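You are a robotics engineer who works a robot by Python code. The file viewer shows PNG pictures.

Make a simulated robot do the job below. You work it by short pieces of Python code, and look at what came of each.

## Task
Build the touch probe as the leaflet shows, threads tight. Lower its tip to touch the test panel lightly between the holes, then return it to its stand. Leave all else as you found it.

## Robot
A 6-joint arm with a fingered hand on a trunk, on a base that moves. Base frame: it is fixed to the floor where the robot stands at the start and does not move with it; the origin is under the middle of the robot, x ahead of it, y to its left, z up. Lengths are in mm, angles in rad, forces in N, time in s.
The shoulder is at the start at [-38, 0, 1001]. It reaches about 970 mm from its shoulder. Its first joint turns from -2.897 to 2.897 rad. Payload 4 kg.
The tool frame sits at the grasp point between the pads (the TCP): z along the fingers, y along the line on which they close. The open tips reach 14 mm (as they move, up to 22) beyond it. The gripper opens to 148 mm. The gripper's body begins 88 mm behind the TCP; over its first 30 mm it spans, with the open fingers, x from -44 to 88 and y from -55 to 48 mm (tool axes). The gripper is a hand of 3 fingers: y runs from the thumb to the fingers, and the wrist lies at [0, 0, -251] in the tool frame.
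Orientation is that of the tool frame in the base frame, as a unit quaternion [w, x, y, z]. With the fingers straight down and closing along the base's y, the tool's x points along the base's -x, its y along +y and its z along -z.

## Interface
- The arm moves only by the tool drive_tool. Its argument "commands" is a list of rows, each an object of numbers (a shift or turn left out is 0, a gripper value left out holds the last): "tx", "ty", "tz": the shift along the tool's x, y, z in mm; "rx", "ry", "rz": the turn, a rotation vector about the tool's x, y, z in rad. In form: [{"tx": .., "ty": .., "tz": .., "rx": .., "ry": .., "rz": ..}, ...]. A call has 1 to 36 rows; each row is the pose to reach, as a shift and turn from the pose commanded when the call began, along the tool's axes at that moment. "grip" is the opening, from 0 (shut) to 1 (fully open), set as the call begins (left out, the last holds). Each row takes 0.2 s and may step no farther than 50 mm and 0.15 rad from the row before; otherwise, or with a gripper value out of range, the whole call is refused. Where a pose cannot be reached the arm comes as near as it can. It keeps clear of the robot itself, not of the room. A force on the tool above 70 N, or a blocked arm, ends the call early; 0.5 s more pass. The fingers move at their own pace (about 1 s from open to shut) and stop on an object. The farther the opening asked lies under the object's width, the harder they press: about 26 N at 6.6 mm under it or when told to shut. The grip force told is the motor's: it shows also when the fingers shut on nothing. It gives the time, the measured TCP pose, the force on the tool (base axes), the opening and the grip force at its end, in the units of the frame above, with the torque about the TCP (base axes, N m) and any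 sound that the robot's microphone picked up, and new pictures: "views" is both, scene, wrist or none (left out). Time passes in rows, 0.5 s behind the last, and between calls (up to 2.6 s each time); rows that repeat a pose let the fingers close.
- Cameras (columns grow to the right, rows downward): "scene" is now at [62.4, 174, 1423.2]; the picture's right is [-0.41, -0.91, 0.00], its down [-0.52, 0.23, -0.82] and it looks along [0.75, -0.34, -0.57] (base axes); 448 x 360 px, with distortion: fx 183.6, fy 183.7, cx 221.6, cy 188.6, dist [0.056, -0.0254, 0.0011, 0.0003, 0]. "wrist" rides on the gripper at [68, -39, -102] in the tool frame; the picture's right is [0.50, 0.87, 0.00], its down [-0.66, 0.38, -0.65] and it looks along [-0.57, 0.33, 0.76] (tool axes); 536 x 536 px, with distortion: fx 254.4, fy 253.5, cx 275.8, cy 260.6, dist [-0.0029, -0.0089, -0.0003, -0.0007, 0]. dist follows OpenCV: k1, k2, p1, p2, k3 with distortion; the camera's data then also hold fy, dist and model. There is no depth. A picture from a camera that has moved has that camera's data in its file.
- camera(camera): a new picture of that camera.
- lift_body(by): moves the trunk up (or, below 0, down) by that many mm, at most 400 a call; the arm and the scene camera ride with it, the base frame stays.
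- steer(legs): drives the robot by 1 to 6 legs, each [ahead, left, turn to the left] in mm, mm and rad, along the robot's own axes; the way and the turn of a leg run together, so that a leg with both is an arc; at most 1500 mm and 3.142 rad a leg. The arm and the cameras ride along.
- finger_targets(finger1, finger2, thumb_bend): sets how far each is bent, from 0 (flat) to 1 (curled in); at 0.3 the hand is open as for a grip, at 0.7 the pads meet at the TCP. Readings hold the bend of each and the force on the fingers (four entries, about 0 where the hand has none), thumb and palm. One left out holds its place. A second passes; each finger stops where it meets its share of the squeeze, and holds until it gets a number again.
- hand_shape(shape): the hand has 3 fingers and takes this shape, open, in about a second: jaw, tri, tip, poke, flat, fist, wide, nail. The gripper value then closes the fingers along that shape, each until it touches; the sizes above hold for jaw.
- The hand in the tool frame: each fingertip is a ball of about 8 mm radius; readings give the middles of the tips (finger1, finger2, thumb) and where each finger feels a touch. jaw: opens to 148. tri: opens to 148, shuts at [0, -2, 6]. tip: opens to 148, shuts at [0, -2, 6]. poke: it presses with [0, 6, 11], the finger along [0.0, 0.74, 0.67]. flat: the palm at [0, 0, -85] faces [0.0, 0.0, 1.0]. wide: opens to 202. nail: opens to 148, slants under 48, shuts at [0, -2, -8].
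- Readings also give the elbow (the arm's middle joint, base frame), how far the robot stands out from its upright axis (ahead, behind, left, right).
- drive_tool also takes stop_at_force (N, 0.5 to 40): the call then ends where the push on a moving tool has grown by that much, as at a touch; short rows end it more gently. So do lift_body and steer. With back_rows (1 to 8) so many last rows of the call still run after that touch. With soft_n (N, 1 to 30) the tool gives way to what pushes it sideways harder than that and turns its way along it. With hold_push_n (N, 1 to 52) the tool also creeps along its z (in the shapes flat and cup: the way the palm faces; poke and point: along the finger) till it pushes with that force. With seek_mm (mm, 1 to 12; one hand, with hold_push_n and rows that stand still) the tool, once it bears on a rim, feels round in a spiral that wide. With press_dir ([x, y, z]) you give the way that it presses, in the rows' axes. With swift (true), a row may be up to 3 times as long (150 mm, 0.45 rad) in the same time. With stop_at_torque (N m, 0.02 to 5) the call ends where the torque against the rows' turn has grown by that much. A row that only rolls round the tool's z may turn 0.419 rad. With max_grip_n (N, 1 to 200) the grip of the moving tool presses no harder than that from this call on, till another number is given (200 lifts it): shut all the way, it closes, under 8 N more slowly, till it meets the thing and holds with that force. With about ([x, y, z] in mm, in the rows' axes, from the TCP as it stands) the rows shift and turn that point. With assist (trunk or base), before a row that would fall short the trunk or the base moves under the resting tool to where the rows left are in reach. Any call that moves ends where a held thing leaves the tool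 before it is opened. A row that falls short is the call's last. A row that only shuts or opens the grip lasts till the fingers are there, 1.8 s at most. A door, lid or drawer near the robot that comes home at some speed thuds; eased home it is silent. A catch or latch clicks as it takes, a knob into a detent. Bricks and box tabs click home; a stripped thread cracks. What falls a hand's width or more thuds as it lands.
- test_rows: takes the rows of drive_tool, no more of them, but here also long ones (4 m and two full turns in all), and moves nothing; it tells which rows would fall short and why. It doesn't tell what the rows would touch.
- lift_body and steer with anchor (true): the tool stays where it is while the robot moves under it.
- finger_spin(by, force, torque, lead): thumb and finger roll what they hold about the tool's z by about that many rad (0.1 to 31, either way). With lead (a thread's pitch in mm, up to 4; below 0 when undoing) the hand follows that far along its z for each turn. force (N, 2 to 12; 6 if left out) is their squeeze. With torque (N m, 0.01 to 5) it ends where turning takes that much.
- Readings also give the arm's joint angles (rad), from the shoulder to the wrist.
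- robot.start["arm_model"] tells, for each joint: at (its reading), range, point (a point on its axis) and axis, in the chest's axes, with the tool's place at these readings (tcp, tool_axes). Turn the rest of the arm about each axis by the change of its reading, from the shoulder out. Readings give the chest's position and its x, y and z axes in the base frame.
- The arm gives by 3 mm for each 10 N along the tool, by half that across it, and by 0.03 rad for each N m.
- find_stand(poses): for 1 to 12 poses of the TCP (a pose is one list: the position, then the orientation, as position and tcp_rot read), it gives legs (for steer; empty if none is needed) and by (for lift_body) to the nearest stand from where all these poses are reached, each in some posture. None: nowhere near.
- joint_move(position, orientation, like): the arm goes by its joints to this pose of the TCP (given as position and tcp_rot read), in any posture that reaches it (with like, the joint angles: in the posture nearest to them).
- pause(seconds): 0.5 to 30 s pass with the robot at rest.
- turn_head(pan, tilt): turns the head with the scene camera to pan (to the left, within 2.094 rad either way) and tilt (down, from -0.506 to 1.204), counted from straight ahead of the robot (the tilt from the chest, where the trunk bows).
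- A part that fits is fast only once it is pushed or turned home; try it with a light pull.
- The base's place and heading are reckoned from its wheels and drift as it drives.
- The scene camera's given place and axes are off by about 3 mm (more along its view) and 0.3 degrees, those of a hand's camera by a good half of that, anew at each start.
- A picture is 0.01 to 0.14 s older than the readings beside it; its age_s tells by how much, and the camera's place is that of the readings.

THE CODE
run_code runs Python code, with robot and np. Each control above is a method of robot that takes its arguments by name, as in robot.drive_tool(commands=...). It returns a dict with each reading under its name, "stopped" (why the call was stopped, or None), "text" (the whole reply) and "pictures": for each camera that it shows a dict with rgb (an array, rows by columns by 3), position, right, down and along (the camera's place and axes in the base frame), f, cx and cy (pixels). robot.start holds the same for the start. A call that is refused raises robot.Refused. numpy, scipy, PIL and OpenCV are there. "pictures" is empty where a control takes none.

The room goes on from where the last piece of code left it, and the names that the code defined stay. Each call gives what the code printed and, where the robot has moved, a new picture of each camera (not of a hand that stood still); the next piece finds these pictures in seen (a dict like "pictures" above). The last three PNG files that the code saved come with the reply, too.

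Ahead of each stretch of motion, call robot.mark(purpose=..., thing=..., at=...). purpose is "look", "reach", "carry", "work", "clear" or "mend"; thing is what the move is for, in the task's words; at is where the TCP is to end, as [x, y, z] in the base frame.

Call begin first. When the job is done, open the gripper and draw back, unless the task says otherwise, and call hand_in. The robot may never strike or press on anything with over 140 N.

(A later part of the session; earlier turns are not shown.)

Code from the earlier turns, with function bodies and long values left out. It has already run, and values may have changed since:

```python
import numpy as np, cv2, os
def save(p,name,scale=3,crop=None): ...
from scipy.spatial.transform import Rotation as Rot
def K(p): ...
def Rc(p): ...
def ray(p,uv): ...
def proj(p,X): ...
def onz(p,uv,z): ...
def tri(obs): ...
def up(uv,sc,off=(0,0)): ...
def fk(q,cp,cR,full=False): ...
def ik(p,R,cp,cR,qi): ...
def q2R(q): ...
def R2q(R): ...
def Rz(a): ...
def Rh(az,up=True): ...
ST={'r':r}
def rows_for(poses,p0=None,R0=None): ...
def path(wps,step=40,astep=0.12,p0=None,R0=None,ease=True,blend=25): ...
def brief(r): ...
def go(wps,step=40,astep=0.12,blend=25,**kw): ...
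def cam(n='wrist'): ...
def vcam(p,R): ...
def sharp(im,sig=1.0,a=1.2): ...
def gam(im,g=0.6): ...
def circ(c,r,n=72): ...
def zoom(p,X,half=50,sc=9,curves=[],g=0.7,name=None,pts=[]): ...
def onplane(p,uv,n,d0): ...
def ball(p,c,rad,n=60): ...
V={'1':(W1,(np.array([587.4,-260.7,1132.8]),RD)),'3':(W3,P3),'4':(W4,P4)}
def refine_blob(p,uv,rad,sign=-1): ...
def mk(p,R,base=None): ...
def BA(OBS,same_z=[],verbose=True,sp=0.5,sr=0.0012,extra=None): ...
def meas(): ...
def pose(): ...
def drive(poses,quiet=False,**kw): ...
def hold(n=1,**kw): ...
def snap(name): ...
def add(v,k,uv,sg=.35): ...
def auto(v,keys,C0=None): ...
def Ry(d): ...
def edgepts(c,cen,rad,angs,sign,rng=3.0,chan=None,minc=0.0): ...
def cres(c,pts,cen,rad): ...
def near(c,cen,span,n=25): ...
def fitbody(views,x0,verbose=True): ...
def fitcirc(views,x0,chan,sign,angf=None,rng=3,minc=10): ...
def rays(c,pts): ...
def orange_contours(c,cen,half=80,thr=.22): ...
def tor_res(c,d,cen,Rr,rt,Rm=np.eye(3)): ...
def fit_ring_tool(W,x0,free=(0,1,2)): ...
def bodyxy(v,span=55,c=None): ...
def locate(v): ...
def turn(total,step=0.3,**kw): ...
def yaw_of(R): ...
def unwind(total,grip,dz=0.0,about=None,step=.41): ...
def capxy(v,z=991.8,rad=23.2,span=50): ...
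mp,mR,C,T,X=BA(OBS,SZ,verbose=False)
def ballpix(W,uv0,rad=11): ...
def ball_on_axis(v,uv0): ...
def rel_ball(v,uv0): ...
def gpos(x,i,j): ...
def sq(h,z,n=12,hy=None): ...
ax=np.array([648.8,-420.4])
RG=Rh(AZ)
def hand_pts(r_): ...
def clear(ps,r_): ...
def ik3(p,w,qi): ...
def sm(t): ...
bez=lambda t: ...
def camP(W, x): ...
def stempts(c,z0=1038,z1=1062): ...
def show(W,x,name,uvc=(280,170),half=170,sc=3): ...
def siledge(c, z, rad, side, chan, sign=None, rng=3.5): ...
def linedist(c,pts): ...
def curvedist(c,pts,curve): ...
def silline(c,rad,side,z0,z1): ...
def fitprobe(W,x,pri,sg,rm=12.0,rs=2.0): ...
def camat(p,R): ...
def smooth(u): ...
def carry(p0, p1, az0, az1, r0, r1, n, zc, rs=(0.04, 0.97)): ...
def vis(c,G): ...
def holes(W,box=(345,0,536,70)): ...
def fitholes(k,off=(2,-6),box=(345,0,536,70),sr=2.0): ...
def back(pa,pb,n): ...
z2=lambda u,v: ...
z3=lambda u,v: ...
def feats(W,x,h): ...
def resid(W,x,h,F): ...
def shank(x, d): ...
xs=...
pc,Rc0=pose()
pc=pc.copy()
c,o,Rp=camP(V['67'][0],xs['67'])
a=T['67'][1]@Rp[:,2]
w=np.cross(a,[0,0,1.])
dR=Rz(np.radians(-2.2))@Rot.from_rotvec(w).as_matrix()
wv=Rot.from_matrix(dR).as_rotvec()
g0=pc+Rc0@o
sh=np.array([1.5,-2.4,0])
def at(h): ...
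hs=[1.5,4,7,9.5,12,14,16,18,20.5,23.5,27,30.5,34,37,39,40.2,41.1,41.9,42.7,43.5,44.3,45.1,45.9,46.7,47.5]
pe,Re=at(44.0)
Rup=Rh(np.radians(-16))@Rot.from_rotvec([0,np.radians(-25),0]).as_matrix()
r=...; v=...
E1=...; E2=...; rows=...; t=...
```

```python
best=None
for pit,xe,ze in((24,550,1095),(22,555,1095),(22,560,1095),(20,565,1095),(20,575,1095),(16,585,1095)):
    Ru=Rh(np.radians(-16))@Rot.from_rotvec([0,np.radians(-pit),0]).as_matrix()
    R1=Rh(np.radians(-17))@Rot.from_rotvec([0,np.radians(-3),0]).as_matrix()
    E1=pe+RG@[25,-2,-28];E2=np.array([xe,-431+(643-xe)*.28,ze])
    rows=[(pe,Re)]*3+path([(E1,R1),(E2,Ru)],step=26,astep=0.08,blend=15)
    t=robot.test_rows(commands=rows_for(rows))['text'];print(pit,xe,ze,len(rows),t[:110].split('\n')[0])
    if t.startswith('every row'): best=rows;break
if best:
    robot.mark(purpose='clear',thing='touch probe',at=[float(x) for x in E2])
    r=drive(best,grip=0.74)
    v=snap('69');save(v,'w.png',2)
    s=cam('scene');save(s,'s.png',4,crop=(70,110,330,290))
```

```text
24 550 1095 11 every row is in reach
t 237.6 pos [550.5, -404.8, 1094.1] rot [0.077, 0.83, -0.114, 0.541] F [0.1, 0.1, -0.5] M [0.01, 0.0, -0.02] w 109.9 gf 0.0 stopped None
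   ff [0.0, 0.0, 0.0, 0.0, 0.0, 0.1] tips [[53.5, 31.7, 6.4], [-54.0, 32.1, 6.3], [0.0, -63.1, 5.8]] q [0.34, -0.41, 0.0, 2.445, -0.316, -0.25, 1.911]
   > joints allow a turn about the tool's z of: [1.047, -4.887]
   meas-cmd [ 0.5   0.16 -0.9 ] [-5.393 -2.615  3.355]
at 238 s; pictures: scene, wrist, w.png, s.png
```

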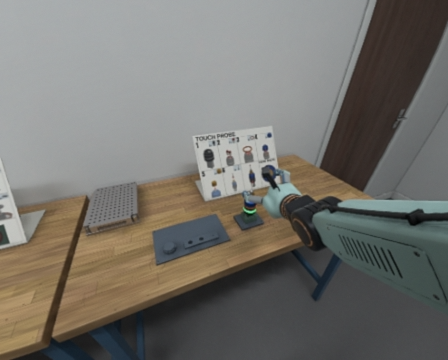

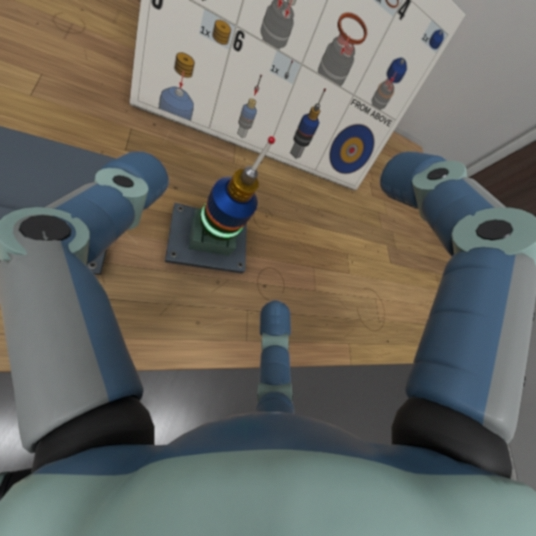

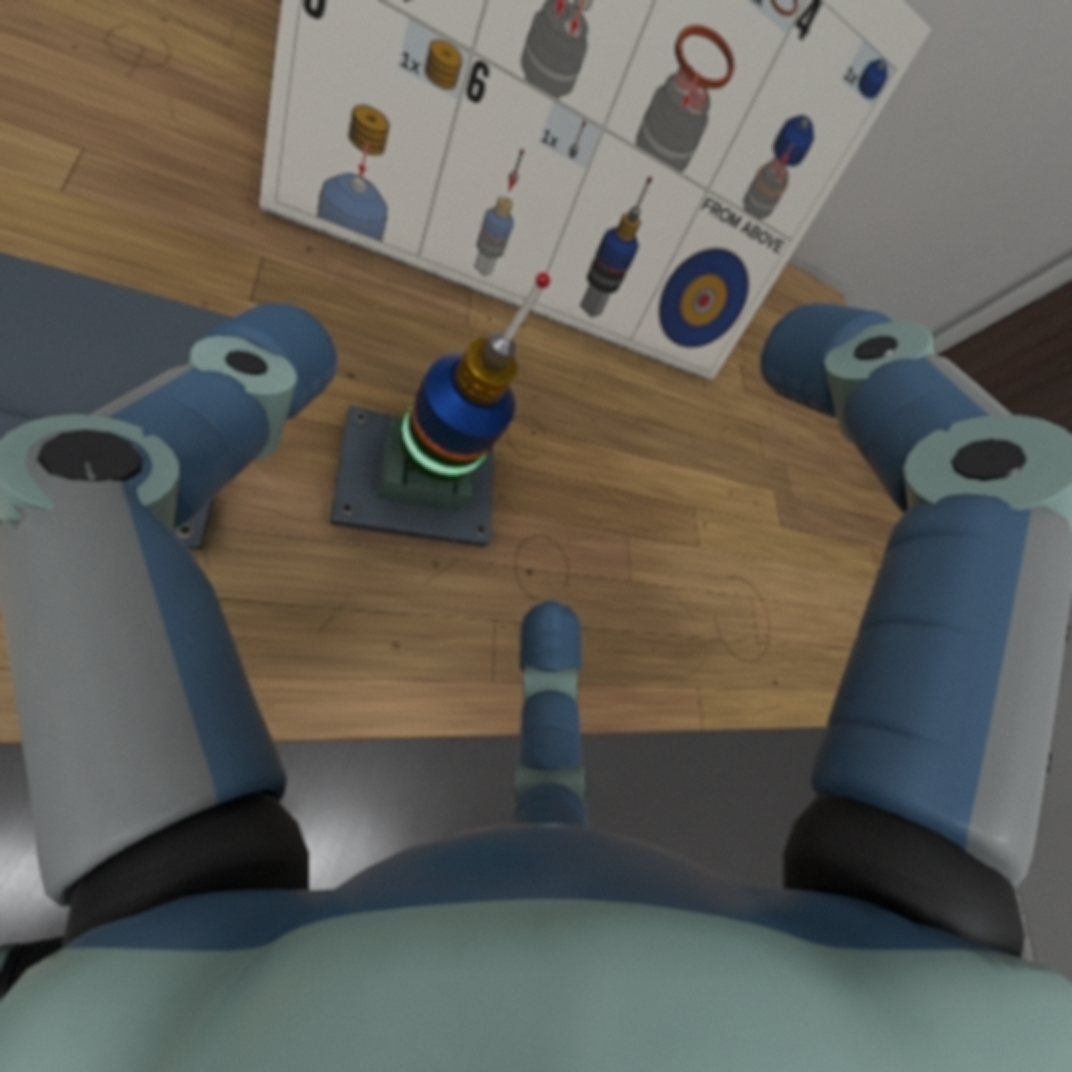

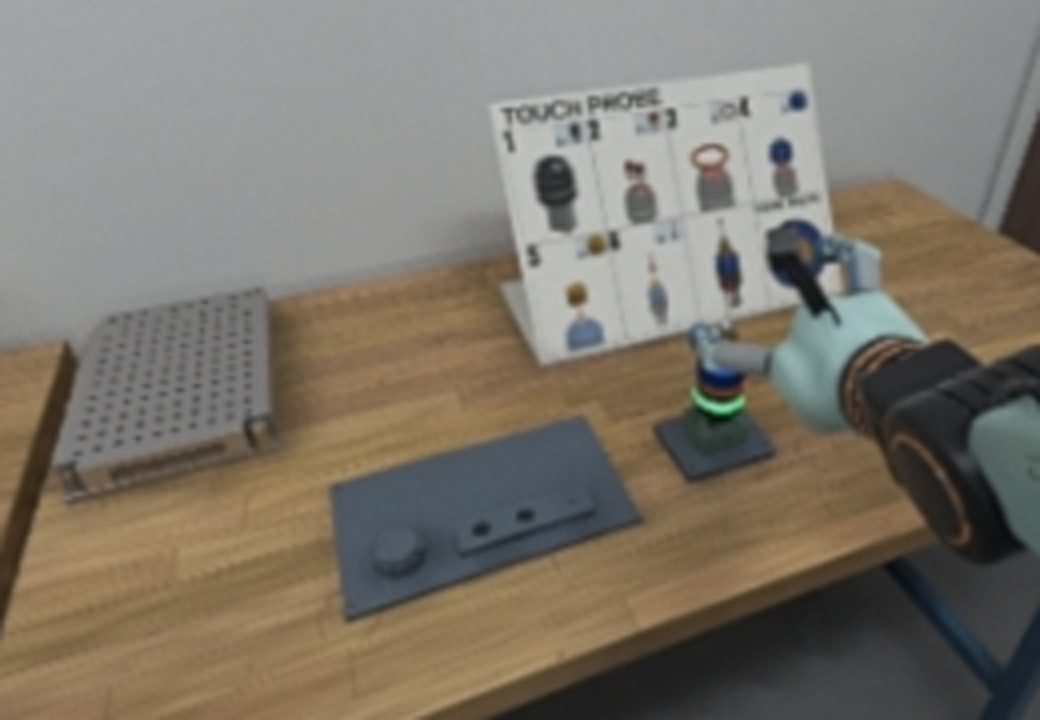

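```python
auto('69',['sFR','sFL','sBL']);p69,R69=locate('69');c=C['69']
cur=[circ(np.r_[ax,z],r,60) for z,r in((954.3,23.3),(965,23.4),(991,23.2),(1019.3,12.2))]+[np.c_[np.tile(ax,(25,1)),np.linspace(1022,1070,25)]]
zoom(c,(235,200),80,6,cur,name='a.png')
b=onz(c,ballpix(V['69'][0],(271,140),4),1070);print('ball',b,b[:2]-ax)
```

```text
69 sFR [239.94 263.9 ] [-0.69  1.34]
69 sFL [173.11 253.21] [-0.98  1.59]
69 sBL [180.38 207.81] [-0.45  1.55]
located 69 [ 551.033 -405.502 1094.34 ] cost 4.013040558831765
zoom origin (155, 120) scale 6
ball [ 648.798 -420.012 1070.   ] [-0.002  0.388]
at 238 s; pictures: a.png
```

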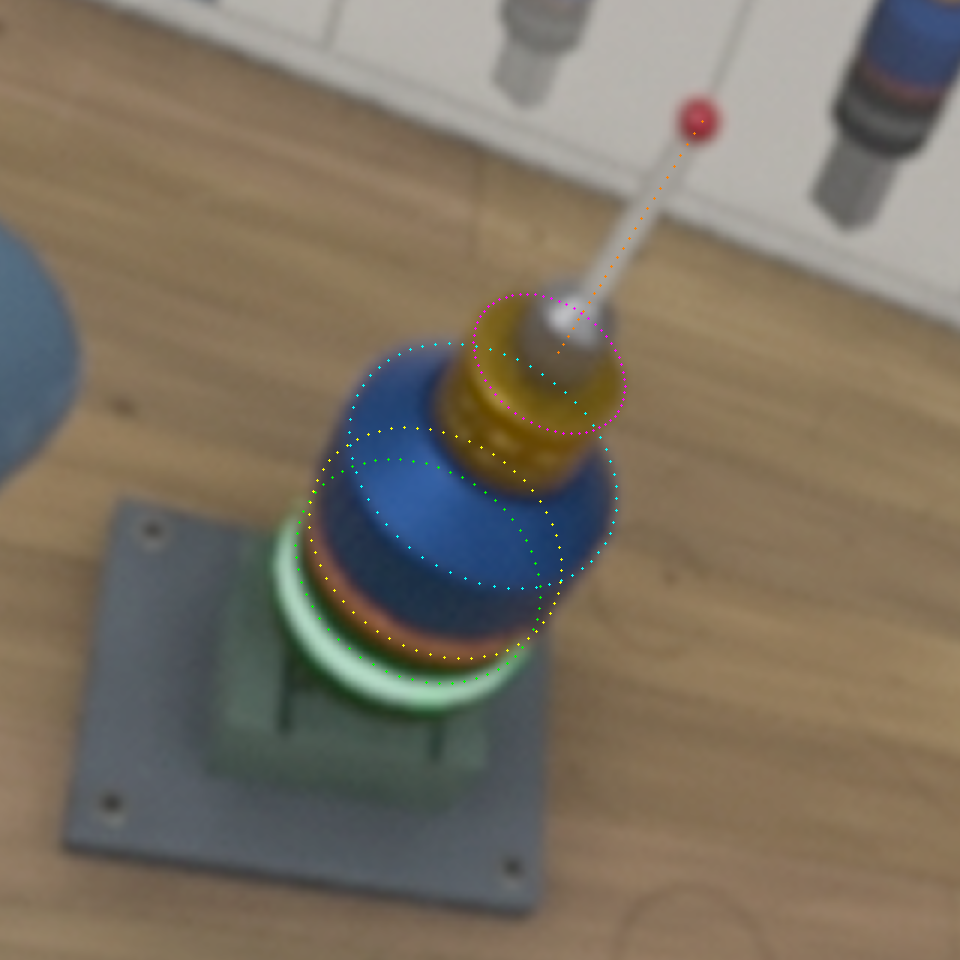

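Request:
hand_in()

```text
Handed in.
```

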